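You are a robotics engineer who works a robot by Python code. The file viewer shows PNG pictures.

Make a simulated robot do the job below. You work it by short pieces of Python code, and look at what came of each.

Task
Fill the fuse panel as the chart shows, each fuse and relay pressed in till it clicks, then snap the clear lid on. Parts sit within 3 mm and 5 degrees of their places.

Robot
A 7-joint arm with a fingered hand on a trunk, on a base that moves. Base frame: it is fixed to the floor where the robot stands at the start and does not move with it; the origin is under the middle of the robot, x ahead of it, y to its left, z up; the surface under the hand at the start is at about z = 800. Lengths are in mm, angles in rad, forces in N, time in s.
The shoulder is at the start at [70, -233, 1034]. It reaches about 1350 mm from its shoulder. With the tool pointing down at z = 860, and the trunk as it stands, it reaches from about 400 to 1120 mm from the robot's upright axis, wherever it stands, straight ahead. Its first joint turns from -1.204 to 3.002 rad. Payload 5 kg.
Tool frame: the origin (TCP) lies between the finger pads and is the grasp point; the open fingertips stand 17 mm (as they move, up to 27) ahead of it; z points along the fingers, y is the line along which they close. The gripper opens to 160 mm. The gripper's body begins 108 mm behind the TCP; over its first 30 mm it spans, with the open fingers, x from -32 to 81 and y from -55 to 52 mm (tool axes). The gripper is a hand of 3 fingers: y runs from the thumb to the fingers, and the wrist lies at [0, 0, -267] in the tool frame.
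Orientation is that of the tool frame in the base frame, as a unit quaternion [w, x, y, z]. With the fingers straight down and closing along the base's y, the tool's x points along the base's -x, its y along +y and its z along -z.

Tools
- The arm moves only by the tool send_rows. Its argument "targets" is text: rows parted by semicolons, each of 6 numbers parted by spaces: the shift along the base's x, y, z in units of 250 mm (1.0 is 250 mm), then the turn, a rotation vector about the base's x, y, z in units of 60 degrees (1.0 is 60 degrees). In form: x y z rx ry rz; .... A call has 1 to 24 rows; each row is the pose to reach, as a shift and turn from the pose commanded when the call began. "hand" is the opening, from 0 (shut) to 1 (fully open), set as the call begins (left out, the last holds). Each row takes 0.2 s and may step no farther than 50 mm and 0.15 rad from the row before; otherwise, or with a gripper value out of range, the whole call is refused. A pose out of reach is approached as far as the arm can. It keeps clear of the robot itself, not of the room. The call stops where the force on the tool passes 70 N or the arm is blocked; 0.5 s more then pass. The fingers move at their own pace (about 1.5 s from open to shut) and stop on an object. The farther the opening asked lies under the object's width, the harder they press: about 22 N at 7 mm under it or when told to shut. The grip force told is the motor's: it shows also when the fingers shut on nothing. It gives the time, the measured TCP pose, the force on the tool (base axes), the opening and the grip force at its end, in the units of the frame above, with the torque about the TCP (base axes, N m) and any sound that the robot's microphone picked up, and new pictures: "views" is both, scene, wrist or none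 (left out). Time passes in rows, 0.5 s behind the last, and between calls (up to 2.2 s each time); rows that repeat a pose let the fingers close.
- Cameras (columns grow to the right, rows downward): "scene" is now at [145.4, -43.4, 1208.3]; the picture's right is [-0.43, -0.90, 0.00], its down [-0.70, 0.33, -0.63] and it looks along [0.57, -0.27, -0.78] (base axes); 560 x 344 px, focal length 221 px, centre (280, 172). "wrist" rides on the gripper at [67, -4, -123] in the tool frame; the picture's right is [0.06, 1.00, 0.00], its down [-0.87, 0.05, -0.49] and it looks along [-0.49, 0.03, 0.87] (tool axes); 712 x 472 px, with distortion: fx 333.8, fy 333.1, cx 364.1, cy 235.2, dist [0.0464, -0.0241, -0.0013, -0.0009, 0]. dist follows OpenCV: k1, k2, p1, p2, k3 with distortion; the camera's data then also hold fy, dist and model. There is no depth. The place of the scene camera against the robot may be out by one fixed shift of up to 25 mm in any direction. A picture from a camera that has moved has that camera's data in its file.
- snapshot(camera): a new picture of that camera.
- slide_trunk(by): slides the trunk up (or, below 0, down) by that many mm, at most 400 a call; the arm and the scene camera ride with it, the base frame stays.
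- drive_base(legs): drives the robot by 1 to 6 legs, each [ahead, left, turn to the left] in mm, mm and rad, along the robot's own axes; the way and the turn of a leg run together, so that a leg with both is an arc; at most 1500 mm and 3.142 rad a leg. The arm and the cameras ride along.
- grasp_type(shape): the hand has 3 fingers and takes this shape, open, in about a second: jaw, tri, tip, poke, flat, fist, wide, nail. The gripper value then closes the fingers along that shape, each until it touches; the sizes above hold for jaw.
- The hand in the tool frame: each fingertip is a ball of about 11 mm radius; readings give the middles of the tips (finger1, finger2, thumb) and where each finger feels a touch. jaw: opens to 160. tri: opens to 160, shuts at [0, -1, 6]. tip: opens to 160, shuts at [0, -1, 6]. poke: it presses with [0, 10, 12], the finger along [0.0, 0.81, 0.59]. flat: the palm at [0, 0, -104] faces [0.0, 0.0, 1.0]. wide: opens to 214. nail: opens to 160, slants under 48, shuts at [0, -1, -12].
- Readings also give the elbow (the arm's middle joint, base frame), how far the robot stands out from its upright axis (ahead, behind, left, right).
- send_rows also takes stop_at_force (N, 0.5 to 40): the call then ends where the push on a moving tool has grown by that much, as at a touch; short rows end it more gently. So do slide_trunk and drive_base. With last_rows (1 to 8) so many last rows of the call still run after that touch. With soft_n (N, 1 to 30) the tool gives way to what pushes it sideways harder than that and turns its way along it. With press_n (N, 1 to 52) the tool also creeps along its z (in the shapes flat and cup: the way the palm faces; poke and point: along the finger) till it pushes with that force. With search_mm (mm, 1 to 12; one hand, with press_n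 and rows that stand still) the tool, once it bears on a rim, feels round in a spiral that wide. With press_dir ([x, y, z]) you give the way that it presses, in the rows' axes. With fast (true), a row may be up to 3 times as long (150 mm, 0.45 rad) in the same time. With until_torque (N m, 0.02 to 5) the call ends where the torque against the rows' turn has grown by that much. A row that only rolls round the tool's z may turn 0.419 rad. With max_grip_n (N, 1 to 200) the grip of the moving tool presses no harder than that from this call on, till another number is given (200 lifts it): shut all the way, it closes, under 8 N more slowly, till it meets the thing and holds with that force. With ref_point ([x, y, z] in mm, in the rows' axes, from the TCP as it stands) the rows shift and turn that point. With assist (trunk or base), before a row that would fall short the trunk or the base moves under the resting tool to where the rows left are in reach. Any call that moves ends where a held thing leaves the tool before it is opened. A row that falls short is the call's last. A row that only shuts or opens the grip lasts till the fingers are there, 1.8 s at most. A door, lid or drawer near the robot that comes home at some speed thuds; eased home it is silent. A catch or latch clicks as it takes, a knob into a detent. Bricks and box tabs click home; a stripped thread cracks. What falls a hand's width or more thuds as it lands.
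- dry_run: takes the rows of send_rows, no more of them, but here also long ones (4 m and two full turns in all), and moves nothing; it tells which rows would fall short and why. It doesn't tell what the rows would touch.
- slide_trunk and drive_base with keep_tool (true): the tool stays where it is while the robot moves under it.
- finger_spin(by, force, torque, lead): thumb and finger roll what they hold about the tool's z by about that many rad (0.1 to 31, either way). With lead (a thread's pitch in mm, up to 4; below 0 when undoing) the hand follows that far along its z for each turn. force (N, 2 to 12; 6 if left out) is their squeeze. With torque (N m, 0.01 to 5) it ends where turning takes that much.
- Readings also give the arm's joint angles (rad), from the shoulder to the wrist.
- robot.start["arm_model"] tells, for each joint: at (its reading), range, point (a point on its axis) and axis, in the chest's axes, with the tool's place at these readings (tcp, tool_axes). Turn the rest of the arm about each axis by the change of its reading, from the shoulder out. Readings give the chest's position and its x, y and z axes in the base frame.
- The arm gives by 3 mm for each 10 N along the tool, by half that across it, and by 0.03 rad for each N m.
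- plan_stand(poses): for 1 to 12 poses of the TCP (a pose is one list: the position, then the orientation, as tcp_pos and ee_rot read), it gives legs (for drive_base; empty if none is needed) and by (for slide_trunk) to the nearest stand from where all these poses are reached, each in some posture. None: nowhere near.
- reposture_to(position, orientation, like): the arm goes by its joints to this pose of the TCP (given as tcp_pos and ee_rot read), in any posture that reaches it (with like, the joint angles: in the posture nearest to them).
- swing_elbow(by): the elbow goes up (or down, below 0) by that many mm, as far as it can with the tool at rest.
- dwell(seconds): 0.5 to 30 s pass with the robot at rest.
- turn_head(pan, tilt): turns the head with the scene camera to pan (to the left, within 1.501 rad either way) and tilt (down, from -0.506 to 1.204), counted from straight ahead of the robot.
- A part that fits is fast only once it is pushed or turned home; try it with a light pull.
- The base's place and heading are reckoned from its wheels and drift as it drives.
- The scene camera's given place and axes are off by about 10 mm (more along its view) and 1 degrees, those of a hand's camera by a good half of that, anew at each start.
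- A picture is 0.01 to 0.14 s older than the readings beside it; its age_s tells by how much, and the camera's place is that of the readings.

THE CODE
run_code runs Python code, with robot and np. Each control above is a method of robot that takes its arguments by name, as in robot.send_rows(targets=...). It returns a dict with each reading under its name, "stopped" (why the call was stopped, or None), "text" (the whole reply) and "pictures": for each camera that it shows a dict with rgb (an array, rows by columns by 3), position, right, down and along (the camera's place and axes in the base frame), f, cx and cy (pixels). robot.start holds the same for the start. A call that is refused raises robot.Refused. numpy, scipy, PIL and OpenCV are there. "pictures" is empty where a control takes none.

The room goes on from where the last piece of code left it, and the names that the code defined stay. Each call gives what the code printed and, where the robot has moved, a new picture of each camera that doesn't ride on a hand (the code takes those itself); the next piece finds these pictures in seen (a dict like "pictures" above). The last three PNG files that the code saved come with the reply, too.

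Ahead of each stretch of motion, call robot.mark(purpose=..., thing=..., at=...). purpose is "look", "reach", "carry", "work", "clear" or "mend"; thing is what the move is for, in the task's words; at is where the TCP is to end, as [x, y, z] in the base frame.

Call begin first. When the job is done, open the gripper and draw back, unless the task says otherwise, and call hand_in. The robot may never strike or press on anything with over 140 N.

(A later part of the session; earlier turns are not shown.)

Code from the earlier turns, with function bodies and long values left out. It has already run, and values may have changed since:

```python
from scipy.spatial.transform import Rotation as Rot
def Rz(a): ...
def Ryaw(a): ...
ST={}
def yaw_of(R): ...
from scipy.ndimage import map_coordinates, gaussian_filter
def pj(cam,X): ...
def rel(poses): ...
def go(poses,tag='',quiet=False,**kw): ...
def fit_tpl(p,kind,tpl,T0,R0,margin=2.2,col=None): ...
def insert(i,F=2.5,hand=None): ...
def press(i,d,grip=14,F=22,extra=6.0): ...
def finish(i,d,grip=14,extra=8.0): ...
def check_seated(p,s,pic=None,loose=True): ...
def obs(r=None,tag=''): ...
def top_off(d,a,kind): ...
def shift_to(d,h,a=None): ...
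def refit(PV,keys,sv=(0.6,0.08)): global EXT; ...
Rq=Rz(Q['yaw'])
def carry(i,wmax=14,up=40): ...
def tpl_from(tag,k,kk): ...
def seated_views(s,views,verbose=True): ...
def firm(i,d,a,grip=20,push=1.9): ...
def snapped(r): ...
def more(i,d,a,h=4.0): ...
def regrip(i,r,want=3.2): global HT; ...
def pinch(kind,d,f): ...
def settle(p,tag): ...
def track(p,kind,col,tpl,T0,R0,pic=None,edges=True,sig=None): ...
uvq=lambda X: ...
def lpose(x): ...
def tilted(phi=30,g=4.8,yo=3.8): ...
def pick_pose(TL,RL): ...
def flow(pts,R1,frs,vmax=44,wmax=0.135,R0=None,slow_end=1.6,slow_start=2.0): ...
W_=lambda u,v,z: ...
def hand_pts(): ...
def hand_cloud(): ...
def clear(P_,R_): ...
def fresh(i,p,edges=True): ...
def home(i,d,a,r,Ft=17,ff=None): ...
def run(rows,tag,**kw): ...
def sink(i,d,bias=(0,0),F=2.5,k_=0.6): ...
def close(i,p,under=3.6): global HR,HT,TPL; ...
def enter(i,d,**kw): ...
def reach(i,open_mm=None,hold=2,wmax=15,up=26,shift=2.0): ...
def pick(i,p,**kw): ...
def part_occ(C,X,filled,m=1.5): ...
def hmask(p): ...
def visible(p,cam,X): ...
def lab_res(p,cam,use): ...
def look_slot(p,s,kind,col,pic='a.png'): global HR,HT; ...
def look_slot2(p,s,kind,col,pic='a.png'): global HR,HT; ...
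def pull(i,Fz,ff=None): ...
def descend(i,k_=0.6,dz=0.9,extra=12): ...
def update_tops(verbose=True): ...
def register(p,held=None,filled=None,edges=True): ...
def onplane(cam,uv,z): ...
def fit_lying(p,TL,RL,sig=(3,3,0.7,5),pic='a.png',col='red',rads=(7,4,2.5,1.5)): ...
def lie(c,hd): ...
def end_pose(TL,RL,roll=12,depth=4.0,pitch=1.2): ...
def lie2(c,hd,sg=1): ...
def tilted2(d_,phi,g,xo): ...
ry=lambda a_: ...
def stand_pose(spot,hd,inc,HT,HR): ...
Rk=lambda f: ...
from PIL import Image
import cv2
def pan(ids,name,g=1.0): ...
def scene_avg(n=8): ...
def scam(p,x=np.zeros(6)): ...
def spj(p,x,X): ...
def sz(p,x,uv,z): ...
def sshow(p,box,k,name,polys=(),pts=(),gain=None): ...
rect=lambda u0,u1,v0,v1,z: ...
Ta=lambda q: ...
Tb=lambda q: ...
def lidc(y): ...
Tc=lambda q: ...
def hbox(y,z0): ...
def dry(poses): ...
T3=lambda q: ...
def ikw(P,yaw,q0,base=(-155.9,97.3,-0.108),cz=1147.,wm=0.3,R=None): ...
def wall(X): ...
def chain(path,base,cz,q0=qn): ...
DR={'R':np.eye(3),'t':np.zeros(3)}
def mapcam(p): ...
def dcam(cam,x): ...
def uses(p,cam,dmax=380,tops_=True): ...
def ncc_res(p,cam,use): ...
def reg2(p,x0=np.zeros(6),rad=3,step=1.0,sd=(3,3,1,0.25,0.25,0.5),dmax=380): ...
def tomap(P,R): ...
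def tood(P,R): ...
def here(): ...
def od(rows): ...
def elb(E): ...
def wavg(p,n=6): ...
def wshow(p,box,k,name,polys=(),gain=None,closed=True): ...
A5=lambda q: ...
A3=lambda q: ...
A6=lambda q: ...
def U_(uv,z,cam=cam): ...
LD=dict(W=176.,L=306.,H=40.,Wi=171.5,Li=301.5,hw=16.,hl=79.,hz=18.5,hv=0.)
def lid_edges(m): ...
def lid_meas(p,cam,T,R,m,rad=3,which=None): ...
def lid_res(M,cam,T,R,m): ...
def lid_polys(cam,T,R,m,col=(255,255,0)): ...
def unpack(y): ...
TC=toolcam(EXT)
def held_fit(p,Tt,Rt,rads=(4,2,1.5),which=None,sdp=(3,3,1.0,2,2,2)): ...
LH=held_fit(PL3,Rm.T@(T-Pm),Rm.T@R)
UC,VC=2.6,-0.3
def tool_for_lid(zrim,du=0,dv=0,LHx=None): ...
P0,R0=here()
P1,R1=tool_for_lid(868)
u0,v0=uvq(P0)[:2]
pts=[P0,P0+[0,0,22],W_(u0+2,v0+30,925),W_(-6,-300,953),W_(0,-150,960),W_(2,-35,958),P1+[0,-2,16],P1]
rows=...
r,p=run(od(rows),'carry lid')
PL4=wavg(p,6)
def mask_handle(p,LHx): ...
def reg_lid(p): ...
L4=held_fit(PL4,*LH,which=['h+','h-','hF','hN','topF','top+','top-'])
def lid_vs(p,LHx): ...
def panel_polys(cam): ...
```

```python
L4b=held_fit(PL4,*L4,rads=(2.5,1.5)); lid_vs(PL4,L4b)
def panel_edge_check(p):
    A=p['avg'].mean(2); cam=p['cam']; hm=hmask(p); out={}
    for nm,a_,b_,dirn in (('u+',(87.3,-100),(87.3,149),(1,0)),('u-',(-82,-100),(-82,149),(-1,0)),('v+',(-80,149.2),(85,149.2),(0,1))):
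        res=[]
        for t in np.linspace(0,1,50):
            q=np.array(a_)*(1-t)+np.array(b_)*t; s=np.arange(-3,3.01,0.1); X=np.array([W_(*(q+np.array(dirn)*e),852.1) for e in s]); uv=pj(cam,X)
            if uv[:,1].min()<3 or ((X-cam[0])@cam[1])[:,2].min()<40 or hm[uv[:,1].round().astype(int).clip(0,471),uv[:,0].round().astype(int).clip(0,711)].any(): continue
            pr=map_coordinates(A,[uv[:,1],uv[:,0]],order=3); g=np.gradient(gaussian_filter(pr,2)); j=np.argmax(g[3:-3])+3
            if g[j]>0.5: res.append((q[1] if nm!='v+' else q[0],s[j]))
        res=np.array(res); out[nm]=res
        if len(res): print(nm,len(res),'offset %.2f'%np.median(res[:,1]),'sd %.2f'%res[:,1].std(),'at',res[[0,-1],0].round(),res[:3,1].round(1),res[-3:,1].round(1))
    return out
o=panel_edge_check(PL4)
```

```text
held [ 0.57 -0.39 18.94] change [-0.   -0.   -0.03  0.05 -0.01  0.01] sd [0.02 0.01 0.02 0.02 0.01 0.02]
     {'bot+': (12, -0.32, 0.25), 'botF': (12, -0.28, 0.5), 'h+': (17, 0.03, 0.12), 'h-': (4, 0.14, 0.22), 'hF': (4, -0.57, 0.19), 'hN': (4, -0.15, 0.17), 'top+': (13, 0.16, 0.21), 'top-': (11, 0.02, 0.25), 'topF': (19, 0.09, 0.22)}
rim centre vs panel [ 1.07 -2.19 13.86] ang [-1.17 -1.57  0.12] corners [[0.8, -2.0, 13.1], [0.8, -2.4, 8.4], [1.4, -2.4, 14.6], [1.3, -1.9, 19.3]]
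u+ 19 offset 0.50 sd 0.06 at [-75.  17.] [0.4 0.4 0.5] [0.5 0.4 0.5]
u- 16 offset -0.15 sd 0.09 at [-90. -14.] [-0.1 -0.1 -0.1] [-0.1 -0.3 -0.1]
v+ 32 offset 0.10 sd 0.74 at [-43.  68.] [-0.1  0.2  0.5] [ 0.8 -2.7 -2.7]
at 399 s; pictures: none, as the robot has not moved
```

```python
UC=2.9; LH=L4b
def step_to(p,LHx,zrim,du=0,dv=0,rot=(0,0,0),comp=(0,0,0),rcomp=(0,0,0)):
    "odometry pose that brings the lid there, as a step from the registered pose"
    Pt,Rt=p['TP']; Rl=Rq@Rot.from_rotvec(np.radians(rot)).as_matrix(); R1=Rl@LHx[1].T; P1=W_(UC+du,VC+dv,zrim)+Rl@[0,0,LD['H']]-R1@LHx[0]
    dR=Rot.from_rotvec(np.radians(rcomp)).as_matrix()@DR['R'].T@R1@Rt.T@DR['R']; dP=DR['R'].T@(P1-Pt)+comp
    print('step',dP.round(2),Rot.from_matrix(dR).as_rotvec(degrees=True).round(2)); return ST['M']+dP,dR@ST['MR']
def lerp(P1,R1,fs,fz=None):
    P0,R0=ST['M'].copy(),ST['MR'].copy(); rv=Rot.from_matrix(R1@R0.T).as_rotvec(); fz=fs if fz is None else fz
    return [(P0+(P1-P0)*[f,f,g],Rot.from_rotvec(rv*f).as_matrix()@R0) for f,g in zip(fs,fz)]
def look_lid(p,n=4):
    global LH
    wavg(p,n); reg_lid(p); LH=held_fit(p,*LH,rads=(3,2,1.5),which=['h+','h-','hF','hN','topF','top+','top-']); p['LH']=LH; out=lid_vs(p,LH); panel_edge_check(p)
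    wshow(p,(80,0,660,472),2,'a.png',lid_polys(TC,*LH,LD)+panel_polys(p['cam']),gain=(10,170)); return out
P1,R1=step_to(PL4,LH,856.8,comp=(-0.6,-0.3,0))
r,p=go(lerp(P1,R1,(0.5,0.85,1,1),(0.25,0.6,0.9,1)),'level lid'); PL5=p; d_,e_=look_lid(p)
```

```text
step [ 0.54  0.34 -9.14] [ 1.59  1.14 -0.12]
t=400.7 tcp_pos=[440.4, -205.1, 918.1] force=[-0.4, 1.1, -3.0] ft_torque=[0.03, -0.01, 0.01] gripper_width=9.6 finger_force=22.2 stopped=None yaw=72.2 tilt= [-0.81  1.11] q= [2.077, 0.229, -1.932, 1.887, -1.185, 0.414, -0.288] | touch: [[15.2, 7.7, 6.3], [-15.3, 8.4, 6.4], [0.2, -7.9, 5.2]] / joints allow a turn about the tool's z of: [3.316, -2.793]
   M [ 440.29 -205.96  917.73] yaw 72.28 tilt [-0.8   1.12] err [ 1.45 -0.87  0.35] tips [[14.6, 15.8, 5.9], [-15.4, 16.1, 6.9], [0.4, -16.6, 5.1]]
reg level lid [-0.41 -0.2  -0.8   0.02 -0.02  0.02] sd [0.55 0.35 0.23 0.11 0.16 0.06] 12 rms 0.15 tool [ 445.68 -196.1   916.96] yaw 73.20 tilt [-0.8   1.12]
held [ 0.61 -0.55 19.06] change [ 0.04 -0.17  0.12 -0.07  0.12  0.06] sd [0.02 0.01 0.02 0.02 0.01 0.02]
     {'h+': (16, -0.01, 0.12), 'h-': (3, 0.21, 0.31), 'hF': (2, -0.79, 0.07), 'hN': (4, -0.07, 0.13), 'top+': (13, -0.06, 0.19), 'top-': (11, -0.04, 0.2), 'topF': (20, 0.01, 0.2)}
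rim centre vs panel [ 0.48 -0.87  4.4 ] ang [ 0.19 -0.24  0.01] corners [[0.5, -0.9, 5.3], [0.5, -0.9, 4.6], [0.5, -0.9, 3.5], [0.5, -0.9, 4.2]]
u+ 18 offset 0.40 sd 0.06 at [-70.  17.] [0.4 0.3 0.3] [0.5 0.3 0.4]
u- 15 offset -0.30 sd 0.07 at [-85. -14.] [-0.2 -0.3 -0.2] [-0.4 -0.3 -0.4]
v+ 32 offset 0.00 sd 0.48 at [-46.  68.] [0.5 0.5 0.5] [ 0.3 -2.2 -1. ]
at 401 s; pictures: scene, a.png
```

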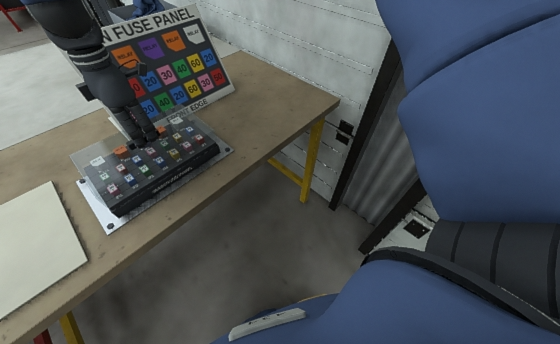

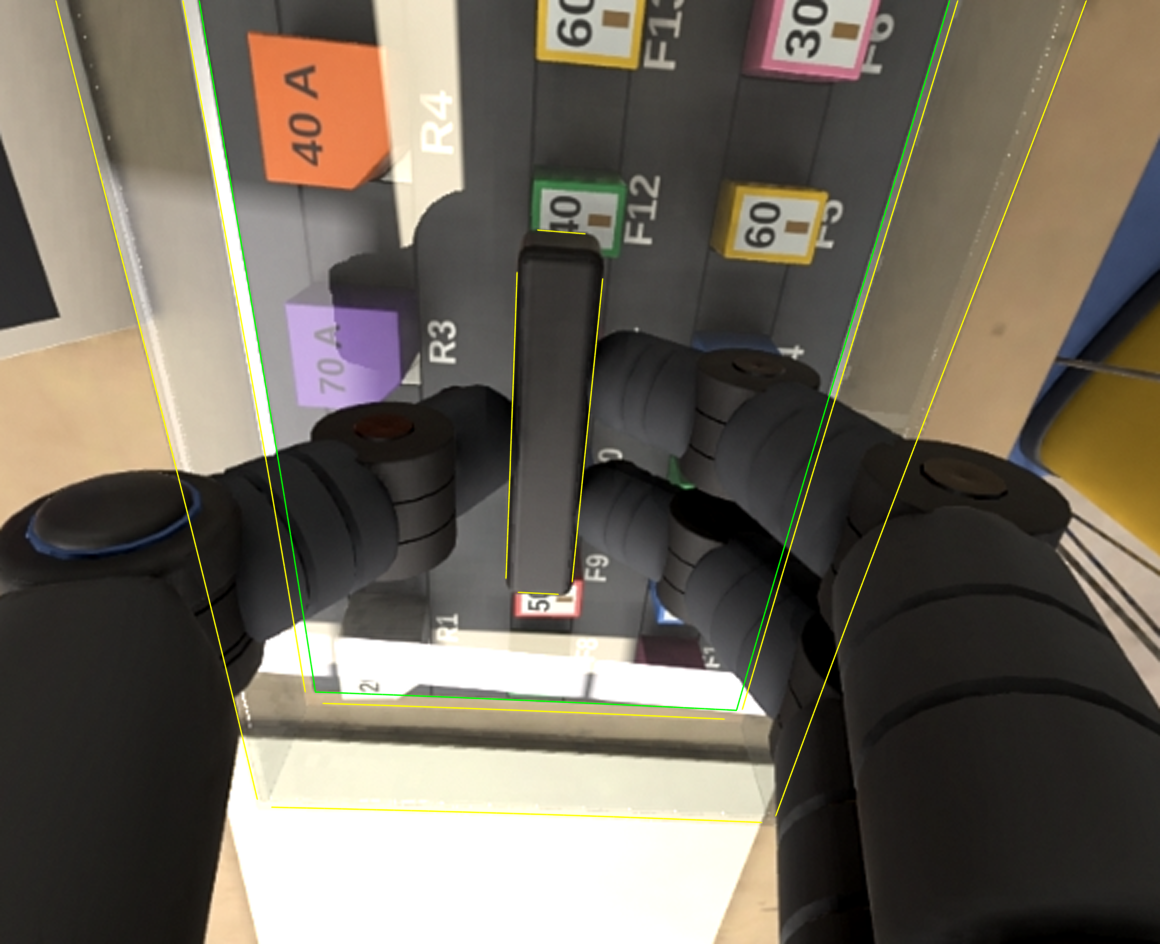

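```python
P1,R1=step_to(PL5,LH,843.0)
r,p=go(lerp(P1,R1,(0.8,1,1,1,1),(0.08,0.2,0.42,0.7,1)),'lower lid',stop_at_force=5); PL6=p; d_,e_=look_lid(p); print(r.get('heard'))
```

```text
step [  0.12   1.09 -13.53] [-0.11  0.29 -0.01]
t=402.1 tcp_pos=[440.7, -203.0, 903.5] force=[0.4, 0.3, -2.8] ft_torque=[0.03, -0.01, 0.0] gripper_width=9.5 finger_force=21.6 stopped=None yaw=72.2 tilt= [-1.16  1.  ] q= [2.059, 0.222, -1.937, 1.887, -1.182, 0.4, -0.283] | touch: [[14.5, 8.3, 5.5], [-14.9, 7.7, 6.3], [0.4, -7.9, 5.4]] / joints allow a turn about the tool's z of: [3.316, -2.793]
   M [ 439.87 -204.19  903.42] yaw 72.32 tilt [-1.36  1.04] err [-0.54  0.69 -0.79] tips [[14.6, 15.8, 5.9], [-15.4, 16.1, 6.9], [0.4, -16.6, 5.1]]
reg lower lid [-0.5  -0.14 -0.09 -0.01 -0.04  0.07] sd [0.51 0.33 0.3  0.11 0.16 0.06] 10 rms 0.15 tool [ 445.13 -194.32  903.33] yaw 73.28 tilt [-1.34  1.01]
held [ 0.57 -0.83 18.97] change [-0.05 -0.28 -0.1   1.02 -0.37  0.06] sd [0.03 0.01 0.02 0.02 0.01 0.02]
     {'h+': (16, 0.01, 0.13), 'h-': (4, 0.26, 0.62), 'hN': (2, -0.0, 0.01), 'top+': (10, -0.05, 0.35), 'top-': (11, 0.02, 0.15), 'topF': (16, 0.01, 0.18)}
rim centre vs panel [-0.05  0.71 -9.14] ang [ 0.3  -0.78  0.02] corners [[-0.1, 0.7, -7.2], [-0.1, 0.7, -9.5], [0.0, 0.7, -11.1], [-0.0, 0.7, -8.8]]
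u+ 17 offset 0.50 sd 0.06 at [-70.  12.] [0.5 0.5 0.6] [0.6 0.6 0.5]
u- 15 offset -0.20 sd 0.07 at [-85. -14.] [-0.1 -0.1 -0.2] [-0.2 -0.2 -0.2]
v+ 32 offset 0.15 sd 0.65 at [-50.  78.] [-2.5 -0.1  0. ] [ 0.7 -2.2  0.2]
None
at 402 s; pictures: scene, a.png
```

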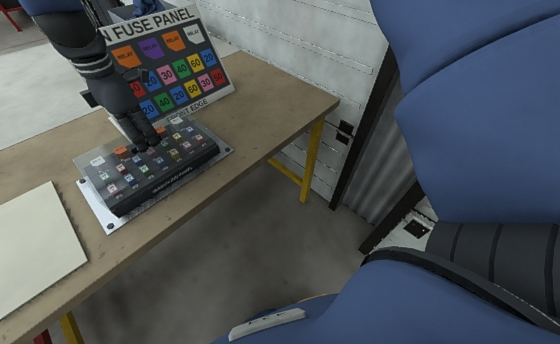

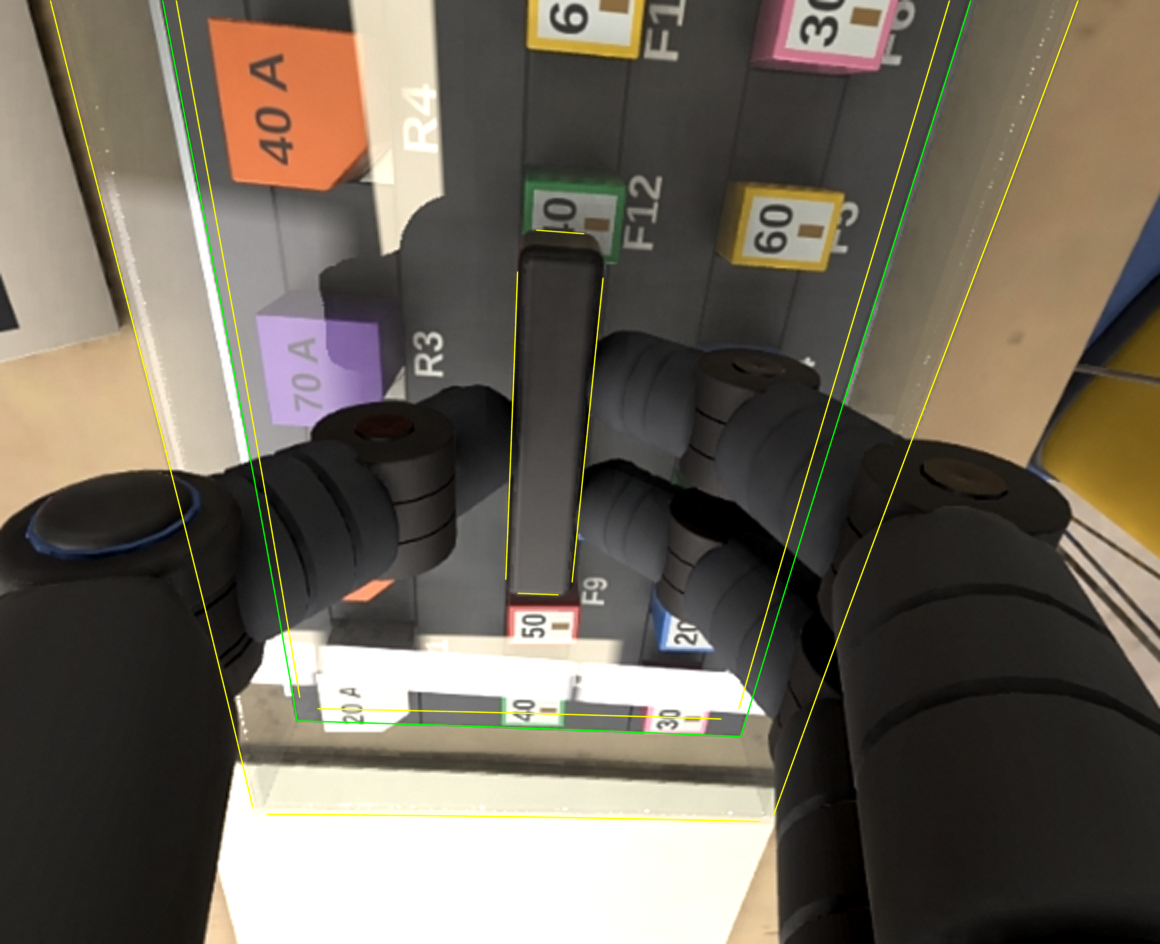

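```python
robot.mark(purpose='work',thing='clear lid (press till it snaps on)',at=(ST['M']-[0,0,4]).tolist())
P1,R1=step_to(PL6,LH,840.3-8.5,rot=(0,-0.3,0))
r,p=go(lerp(P1,R1,(0.7,1,1,1),(0.2,0.45,0.75,1)),'press lid',stop_at_force=28); PL7=p; d_,e_=look_lid(p); print(r.get('heard'))
```

```text
step [  0.41  -0.55 -11.18] [-0.14  0.55 -0.02]
t=403.3 tcp_pos=[440.8, -203.0, 900.6] force=[2.4, 2.6, 17.5] ft_torque=[0.0, -0.12, -0.02] gripper_width=10.1 finger_force=22.3 stopped=None yaw=72.3 tilt= [-1.53  0.73] q= [2.054, 0.213, -1.943, 1.876, -1.187, 0.4, -0.288] | touch: [[14.7, 7.8, 5.8], [-14.6, 7.4, 6.4], [1.0, -10.2, 8.7]] / joints allow a turn about the tool's z of: [3.316, -2.967]
   M [ 439.97 -203.94  900.64] yaw 72.40 tilt [-1.5   0.84] err [-0.3   0.79  8.4 ] tips [[14.6, 15.8, 5.9], [-15.4, 16.1, 6.9], [0.4, -16.6, 5.1]]
reg press lid [ 0.33  0.11 -0.09 -0.11  0.02  0.  ] sd [0.49 0.31 0.27 0.11 0.16 0.06] 10 rms 0.13 tool [ 446.01 -194.06  900.42] yaw 73.30 tilt [-1.54  0.7 ]
held [ 0.61 -0.45 18.25] change [ 0.05  0.38 -0.72 -0.48  0.41  0.08] sd [0.04 0.01 0.02 0.02 0.01 0.02]
     {'h+': (17, 0.03, 0.12), 'h-': (4, -0.13, 0.57), 'hN': (2, 0.02, 0.21), 'top+': (10, -0.05, 0.16), 'top-': (11, 0.01, 0.24), 'topF': (20, 0.01, 0.2)}
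rim centre vs panel [ -0.1    0.5  -11.33] ang [-0.47 -0.21 -0.02] corners [[-0.0, 0.5, -12.2], [-0.0, 0.5, -12.9], [-0.2, 0.5, -10.4], [-0.2, 0.5, -9.8]]
u+ 17 offset 0.60 sd 0.06 at [-70.  12.] [0.6 0.6 0.5] [0.6 0.5 0.5]
u- 15 offset -0.20 sd 0.06 at [-85. -14.] [-0.2 -0.2 -0.2] [-0.2 -0.4 -0.3]
v+ 32 offset 0.10 sd 0.61 at [-50.  78.] [-2.6  0.  -0.1] [ 0.7 -1.7  0. ]
None
at 403 s; pictures: scene, a.png
```

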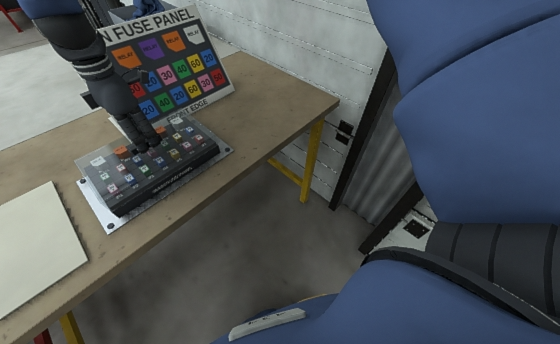

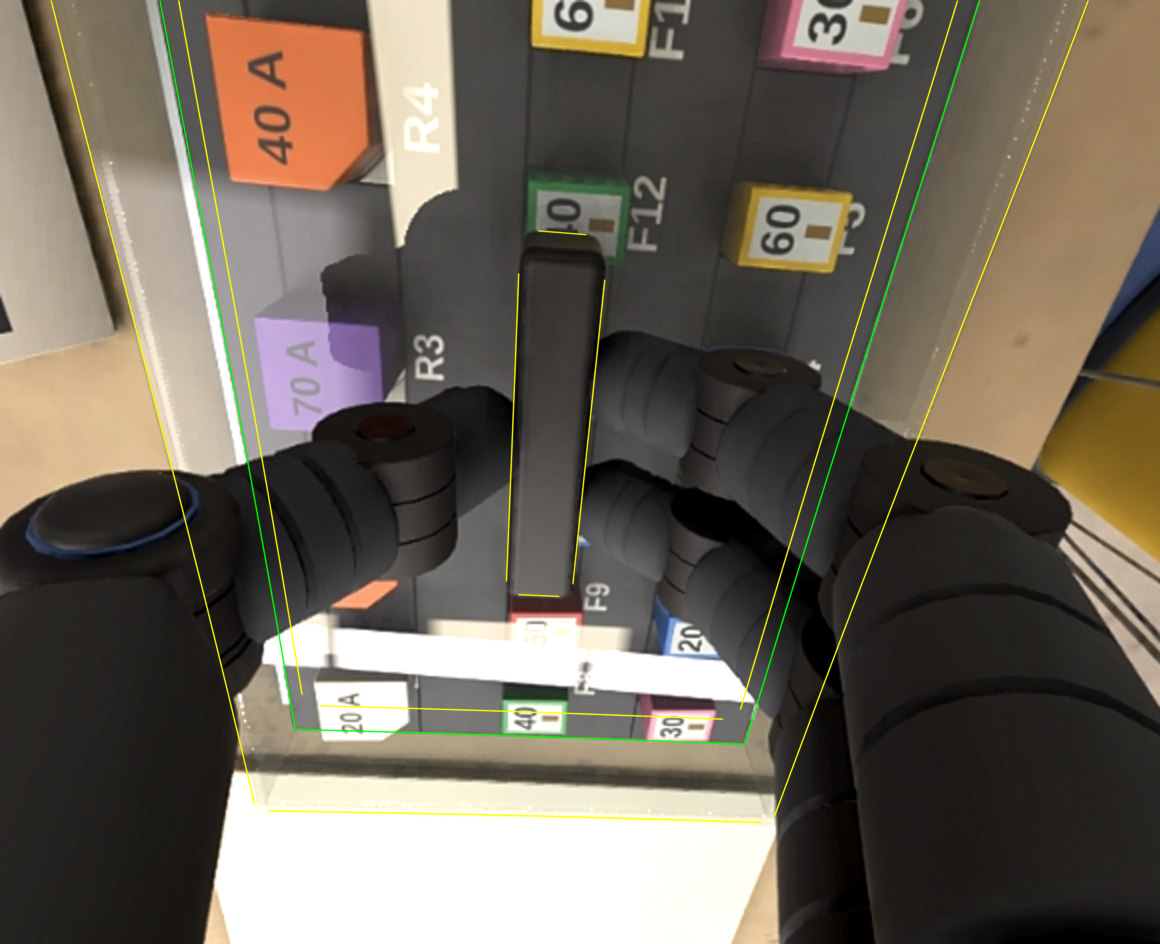

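```python
P1=ST['M']+[-0.4,-0.4,-7.5]
r,p=go(lerp(P1,ST['MR'],(0.35,0.7,1)),'press lid 2',stop_at_force=20); PL8=p; d_,e_=look_lid(p); print(r.get('heard'))
```

```text
t=404.2 tcp_pos=[441.5, -203.2, 898.4] force=[-0.7, 0.7, 32.8] ft_torque=[-0.08, -0.12, 0.03] gripper_width=12.1 finger_force=22.1 stopped=None yaw=72.3 tilt= [-1.27  0.77] q= [2.056, 0.211, -1.95, 1.874, -1.176, 0.396, -0.288] | touch: [[15.2, 9.3, 5.2], [-15.9, 8.6, 6.2], [1.2, -10.6, 8.9]] / joints allow a turn about the tool's z of: [3.316, -2.967] / heard: snap
   M [ 441.31 -203.69  898.93] yaw 72.34 tilt [-1.36  0.8 ] err [1.73 0.65 5.79] tips [[14.8, 17.1, 6.2], [-15.6, 15.5, 5.7], [0.0, -15.9, 3.9]]
reg press lid 2 [-0.13 -0.2  -0.26 -0.08 -0.06  0.09] sd [0.49 0.3  0.28 0.11 0.16 0.06] 10 rms 0.13 tool [ 446.95 -194.    898.6 ] yaw 73.33 tilt [-1.31  0.69]
held [ 0.6   0.18 17.41] change [-0.01  0.62 -0.84 -0.2   0.05  0.05] sd [0.03 0.01 0.02 0.02 0.01 0.02]
     {'h+': (16, 0.01, 0.13), 'h-': (3, 0.23, 0.45), 'hN': (2, 0.0, 0.02), 'top+': (11, -0.08, 0.42), 'top-': (11, 0.02, 0.22), 'topF': (20, -0.02, 0.28)}
rim centre vs panel [  0.26   0.85 -12.29] ang [-0.46 -0.23 -0.04] corners [[0.4, 0.8, -13.2], [0.4, 0.9, -13.8], [0.2, 0.9, -11.4], [0.2, 0.8, -10.7]]
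u+ 17 offset 0.50 sd 0.05 at [-70.  12.] [0.6 0.5 0.6] [0.5 0.5 0.6]
u- 14 offset -0.30 sd 0.07 at [-80. -14.] [-0.3 -0.3 -0.3] [-0.2 -0.5 -0.4]
v+ 32 offset 0.00 sd 0.65 at [-50.  78.] [-2.5  0.   0.1] [ 1.3 -1.6 -0.4]
snap
at 404 s; pictures: scene, a.png
```

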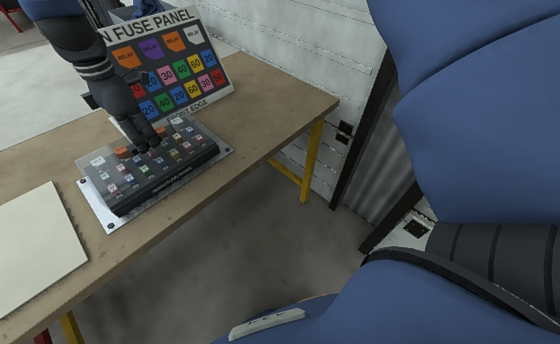

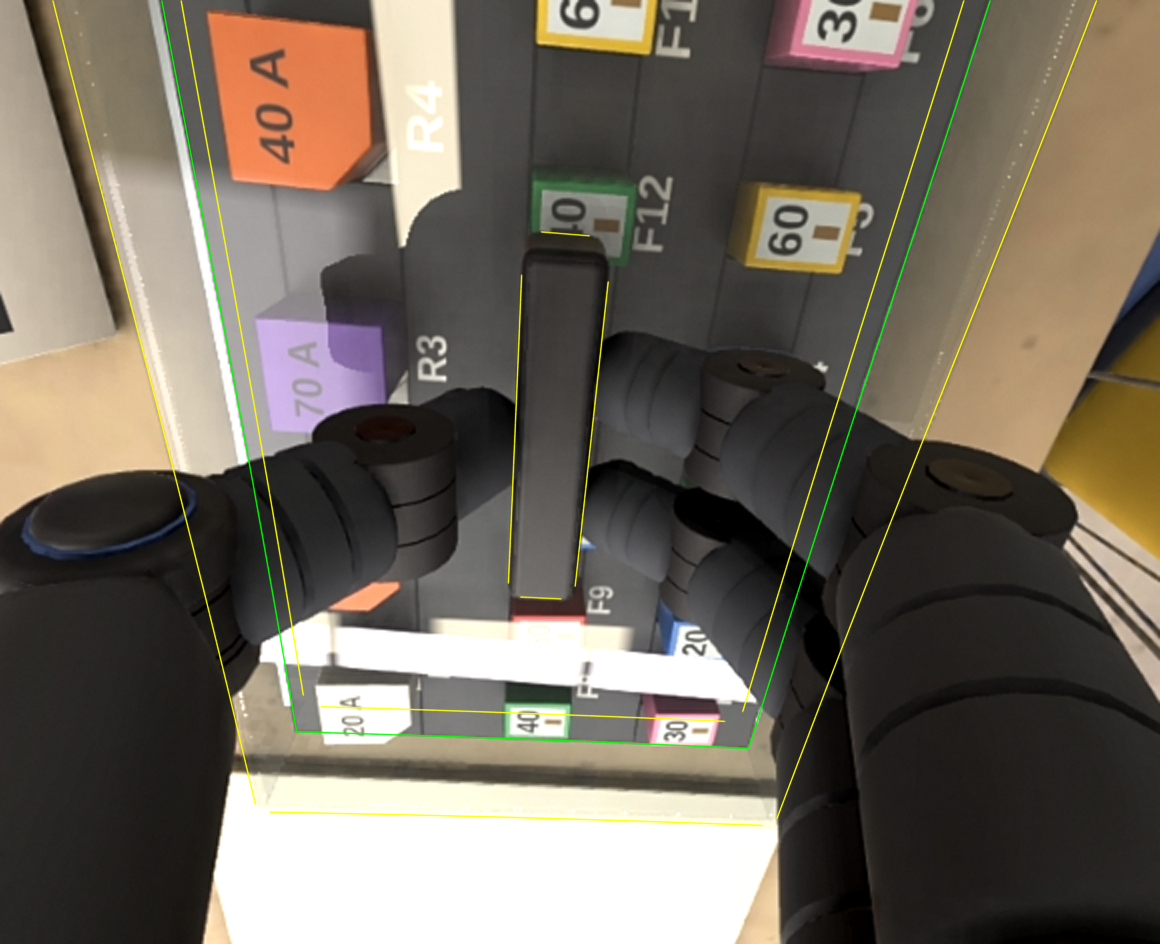

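```python
robot.mark(purpose='work',thing='clear lid (light pull)',at=(ST['M']+[0,0,2]).tolist())
P1=ST['M']+[0,0,17.5]
r,p=go(lerp(P1,ST['MR'],(0.4,0.72,0.92,1)),'pull lid'); PL9=p; d_,e_=look_lid(p); print(r.get('heard'))
```

```text
t=405.4 tcp_pos=[440.9, -201.7, 900.1] force=[5.6, 3.3, -9.0] ft_torque=[-0.01, -0.04, 0.03] gripper_width=10.4 finger_force=22.0 stopped=None yaw=72.2 tilt= [-1.89  1.03] q= [2.059, 0.213, -1.944, 1.88, -1.183, 0.407, -0.288] | touch: [[15.1, 7.9, 6.2], [-15.0, 7.8, 5.6], [-0.1, -8.6, 5.2]] / joints allow a turn about the tool's z of: [3.316, -2.793]
   M [ 440.4  -203.26  899.91] yaw 72.36 tilt [-1.96  0.87] err [ -0.91   0.43 -16.52] tips [[14.9, 16.1, 5.8], [-14.8, 16.5, 6.9], [0.4, -17.8, 5.7]]
reg pull lid [-0.13 -0.67  0.29  0.   -0.08  0.11] sd [0.49 0.31 0.28 0.11 0.16 0.06] 10 rms 0.13 tool [ 446.06 -193.87  900.22] yaw 73.37 tilt [-1.9   0.84]
held [ 0.53 -0.95 18.96] change [-0.07 -1.12  1.55  0.54  0.01 -0.05] sd [0.03 0.01 0.02 0.02 0.01 0.02]
     {'h+': (17, -0.01, 0.15), 'h-': (4, -0.09, 0.36), 'hN': (2, 0.01, 0.1), 'top+': (12, -0.03, 0.4), 'top-': (11, 0.0, 0.17), 'topF': (19, 0.03, 0.18)}
rim centre vs panel [  0.21   0.77 -12.25] ang [-0.49 -0.16  0.05] corners [[0.1, 0.8, -13.3], [0.1, 0.7, -13.8], [0.3, 0.7, -11.2], [0.3, 0.9, -10.7]]
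u+ 17 offset 0.50 sd 0.04 at [-70.  12.] [0.5 0.6 0.5] [0.5 0.5 0.6]
u- 15 offset -0.20 sd 0.26 at [-85. -14.] [-0.2 -0.1 -0.2] [-0.2 -0.3 -0.2]
v+ 32 offset 0.10 sd 0.61 at [-50.  78.] [-2.5  0.1  0.2] [ 0.4 -1.9 -0.3]
None
at 405 s; pictures: scene, a.png
```

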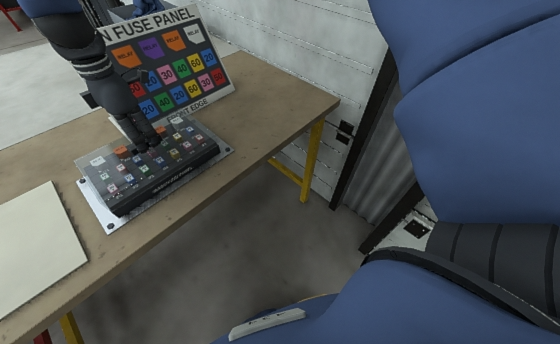

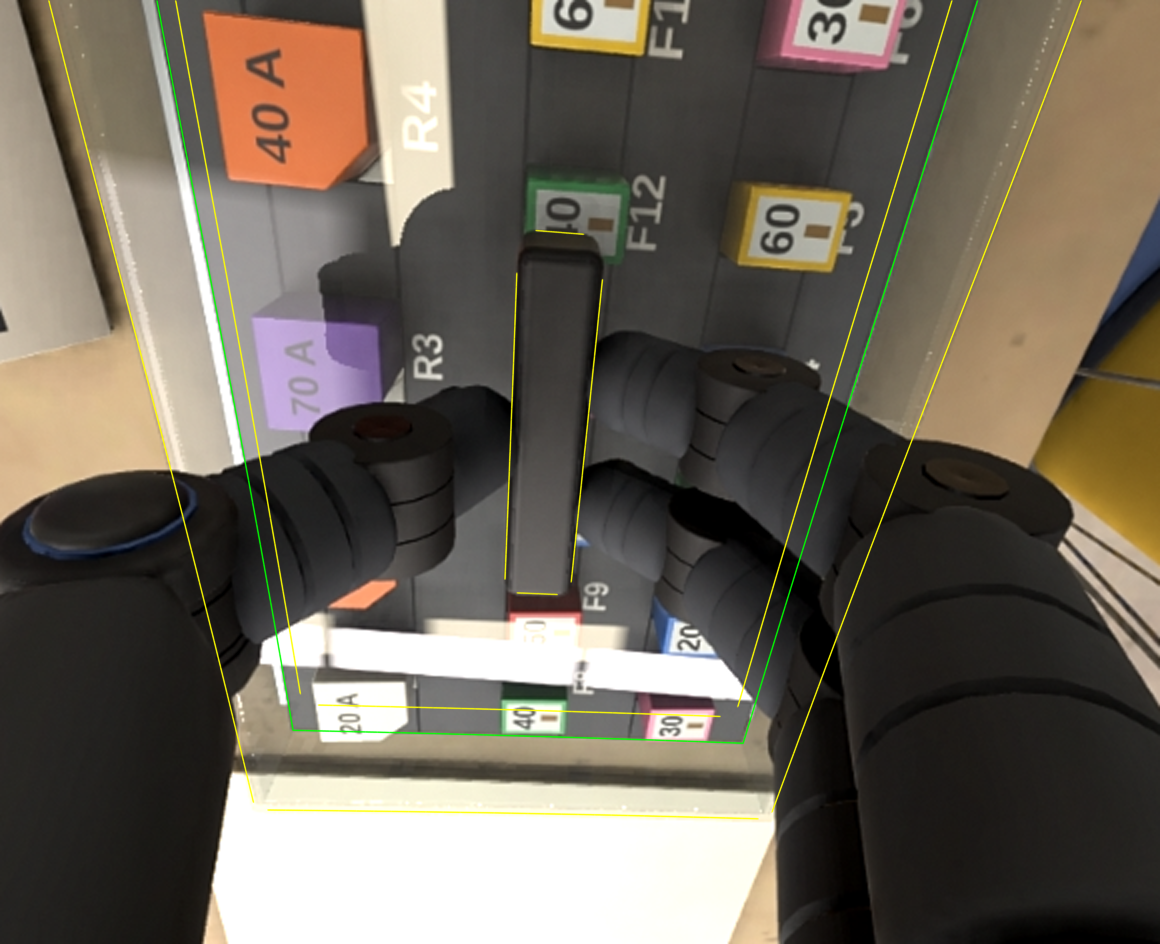

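```python
P0,R0=here(); Pe=W_(-50,-130,1040)
rows=[(P0+[0,0,-1.5],R0),(P0+[0,0,4],R0)]+flow([P0+[0,0,4],P0+[0,0,40],W_(-15,-45,995),Pe],Ryaw(72.9),[0,0.2,0.7,1],R0=R0,slow_start=2.0)
print(robot.dry_run(targets=rel(od(rows)))['text'][:60])
robot.mark(purpose='clear',thing='clear lid',at=tood(Pe,np.eye(3))[0].tolist())
ST['yaw_next']=72
r,p=run(od(rows),'clear',hand=0.5); print(r.get('heard'),r['touch'] if 'touch' in r else None); PF=wavg(p,4)
Image.fromarray(p['avg'].astype(np.uint8)).resize((1424,944),Image.BICUBIC).save('a.png')
SC3=scene_avg(6); sshow(SC3,(40,0,350,260),4,'b.png')
```

```text
every row is in reach
fingertips at the last pose, as now be
clear 9 rows, step 38 mm 0.01 rad
t=407.7 tcp_pos=[345.9, -312.6, 1040.3] force=[-0.8, 0.0, -0.5] ft_torque=[-0.01, -0.03, -0.01] gripper_width=78.6 finger_force=0.0 stopped=None yaw=71.9 tilt= [0.09 0.07] q= [2.323, 0.456, -2.004, 1.995, -1.227, 0.571, -0.436] | joints allow a turn about the tool's z of: [3.491, -2.618]
   M [ 346.34 -313.68 1040.77] yaw 71.93 tilt [0.18 0.17] err [-3.28 -1.23  0.77] tips [[15.3, 50.6, 5.9], [-14.7, 51.1, 6.6], [-0.5, -51.3, 4.6]]
None None
at 408 s; pictures: scene, a.png, b.png
```

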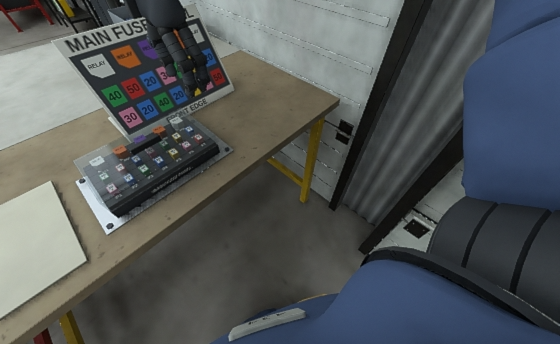

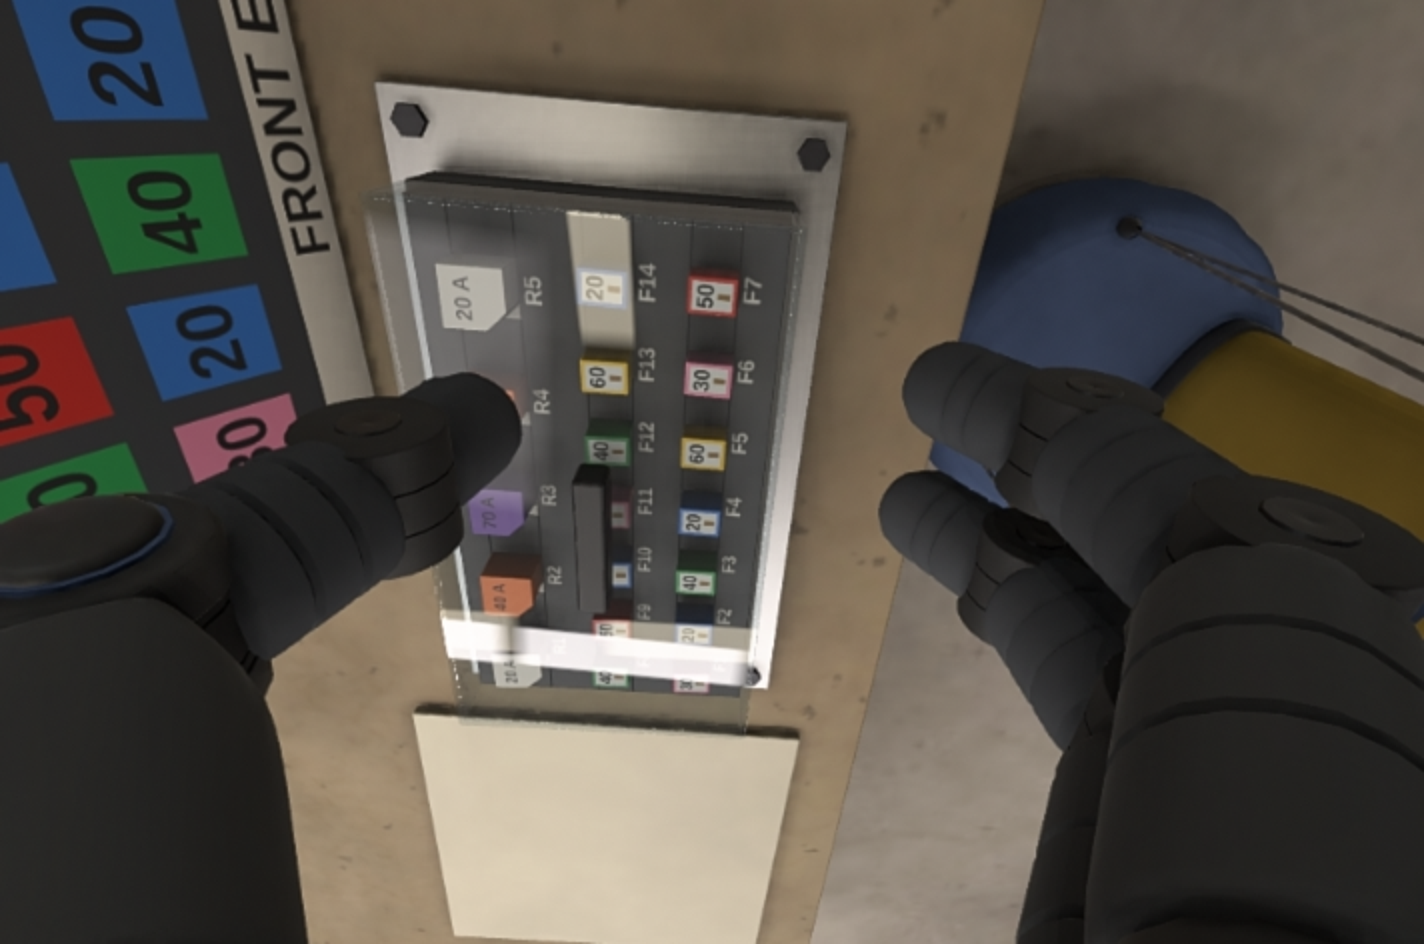

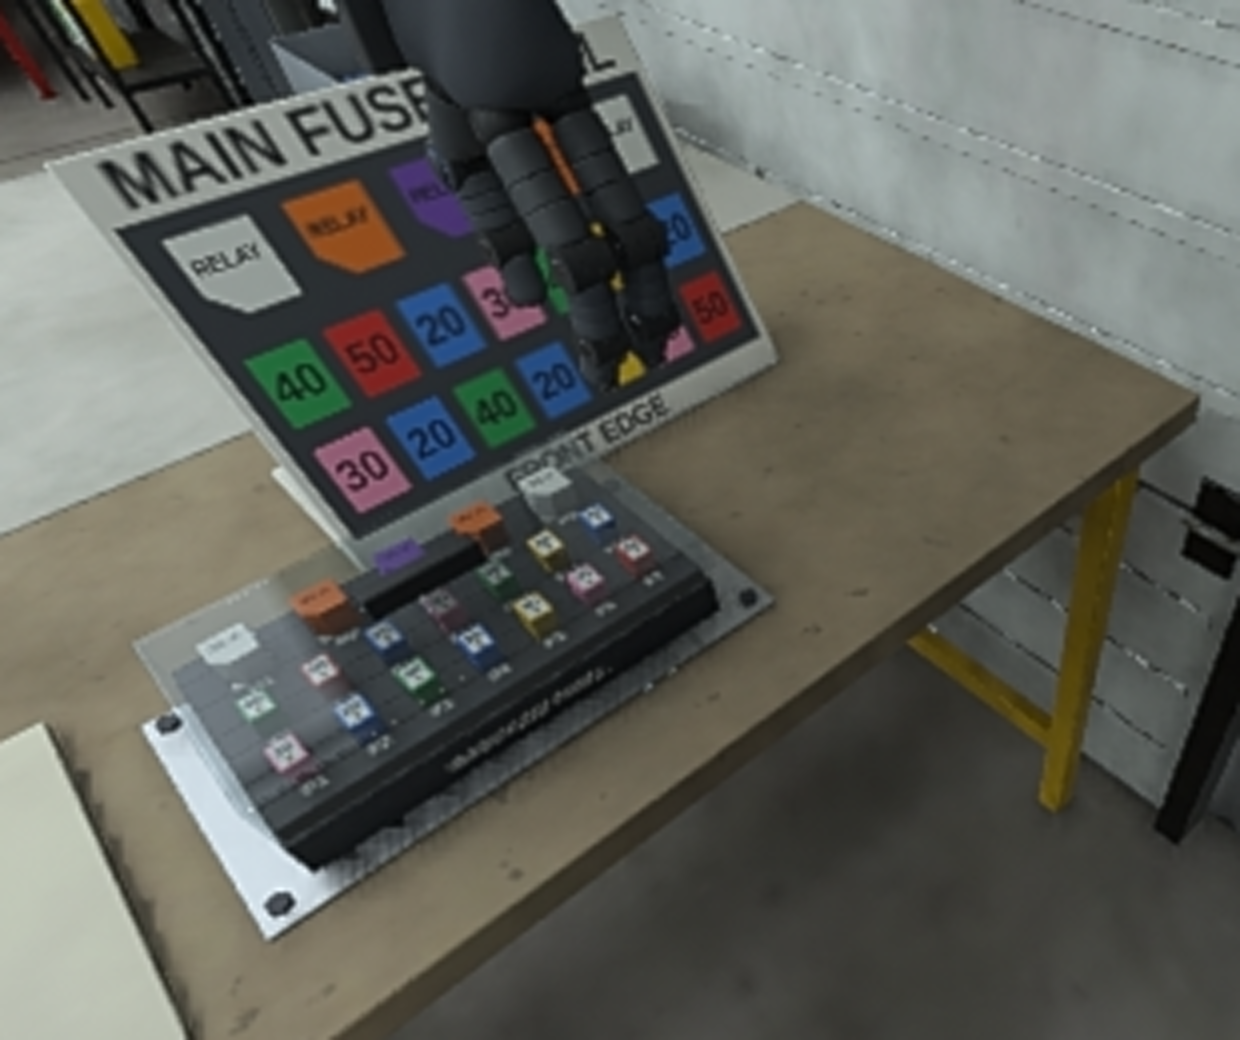

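```python
PF['rgb']=np.clip(PF['avg']+0.5,0,255).astype(np.uint8); x=reg2(PF,rad=3)
Pt,Rt=PF['TP']; Tw=W_(UC,VC,840+LD['H'])
wshow(PF,(150,20,460,400),3,'a.png',lid_polys(PF['cam'],Tw,Rq,LD)+lid_polys(PF['cam'],Tw,Rq@Rz(180),LD,(0,255,255))[2:3],gain=(10,170))
Lf=held_fit(PF,Rt.T@(Tw-Pt),Rt.T@Rq,rads=(2,1.5),which=['h+','h-','hF','top+','top-','topF'],sdp=(1,1,1,0.5,0.5,0.5)); lid_vs(PF,Lf)
```

```text
reg clear [-0.38 -1.88  0.5   0.03 -0.02  0.07] sd [1.24 1.06 0.75 0.18 0.21 0.15] 21 rms 0.05 tool [ 353.4  -306.91 1041.31] yaw 72.90 tilt [0.19 0.2 ]
held [-132.01  -55.22  159.83] change [ 1.   -0.06 -0.82 -0.7  -0.09 -0.16] sd [0.25 0.02 0.08 0.04 0.05 0.02]
     {'h+': (29, 0.02, 0.22), 'h-': (7, -1.08, 0.16), 'top+': (30, -0.07, 0.55), 'top-': (44, 0.04, 0.35), 'topF': (25, 0.06, 0.23)}
rim centre vs panel [ -0.45  -0.94 -11.31] ang [0.09 0.7  0.17] corners [[-0.9, -0.7, -12.1], [-0.9, -1.2, -10.0], [-0.0, -1.2, -10.5], [-0.0, -0.7, -12.6]]
at 408 s; pictures: a.png
```

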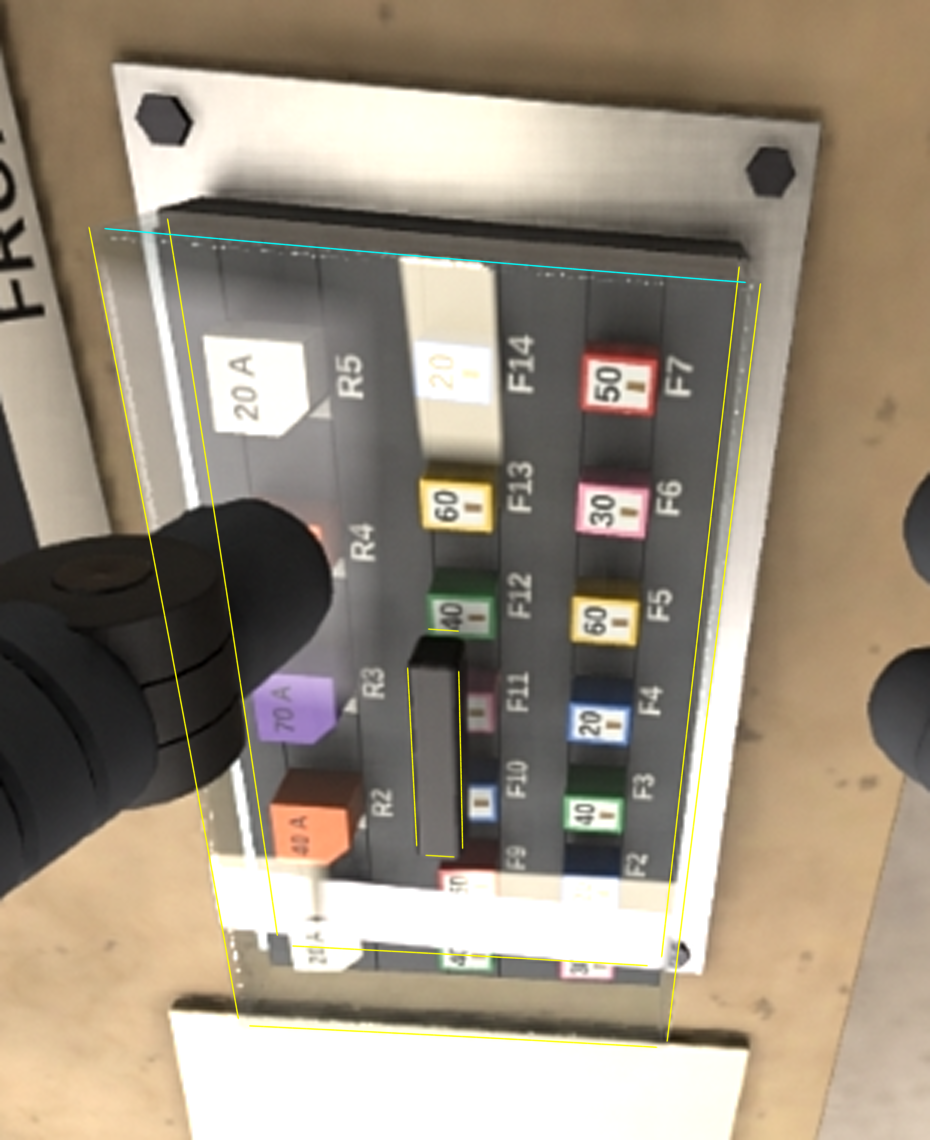

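Request:
hand_in()

```text
Handed in.
```

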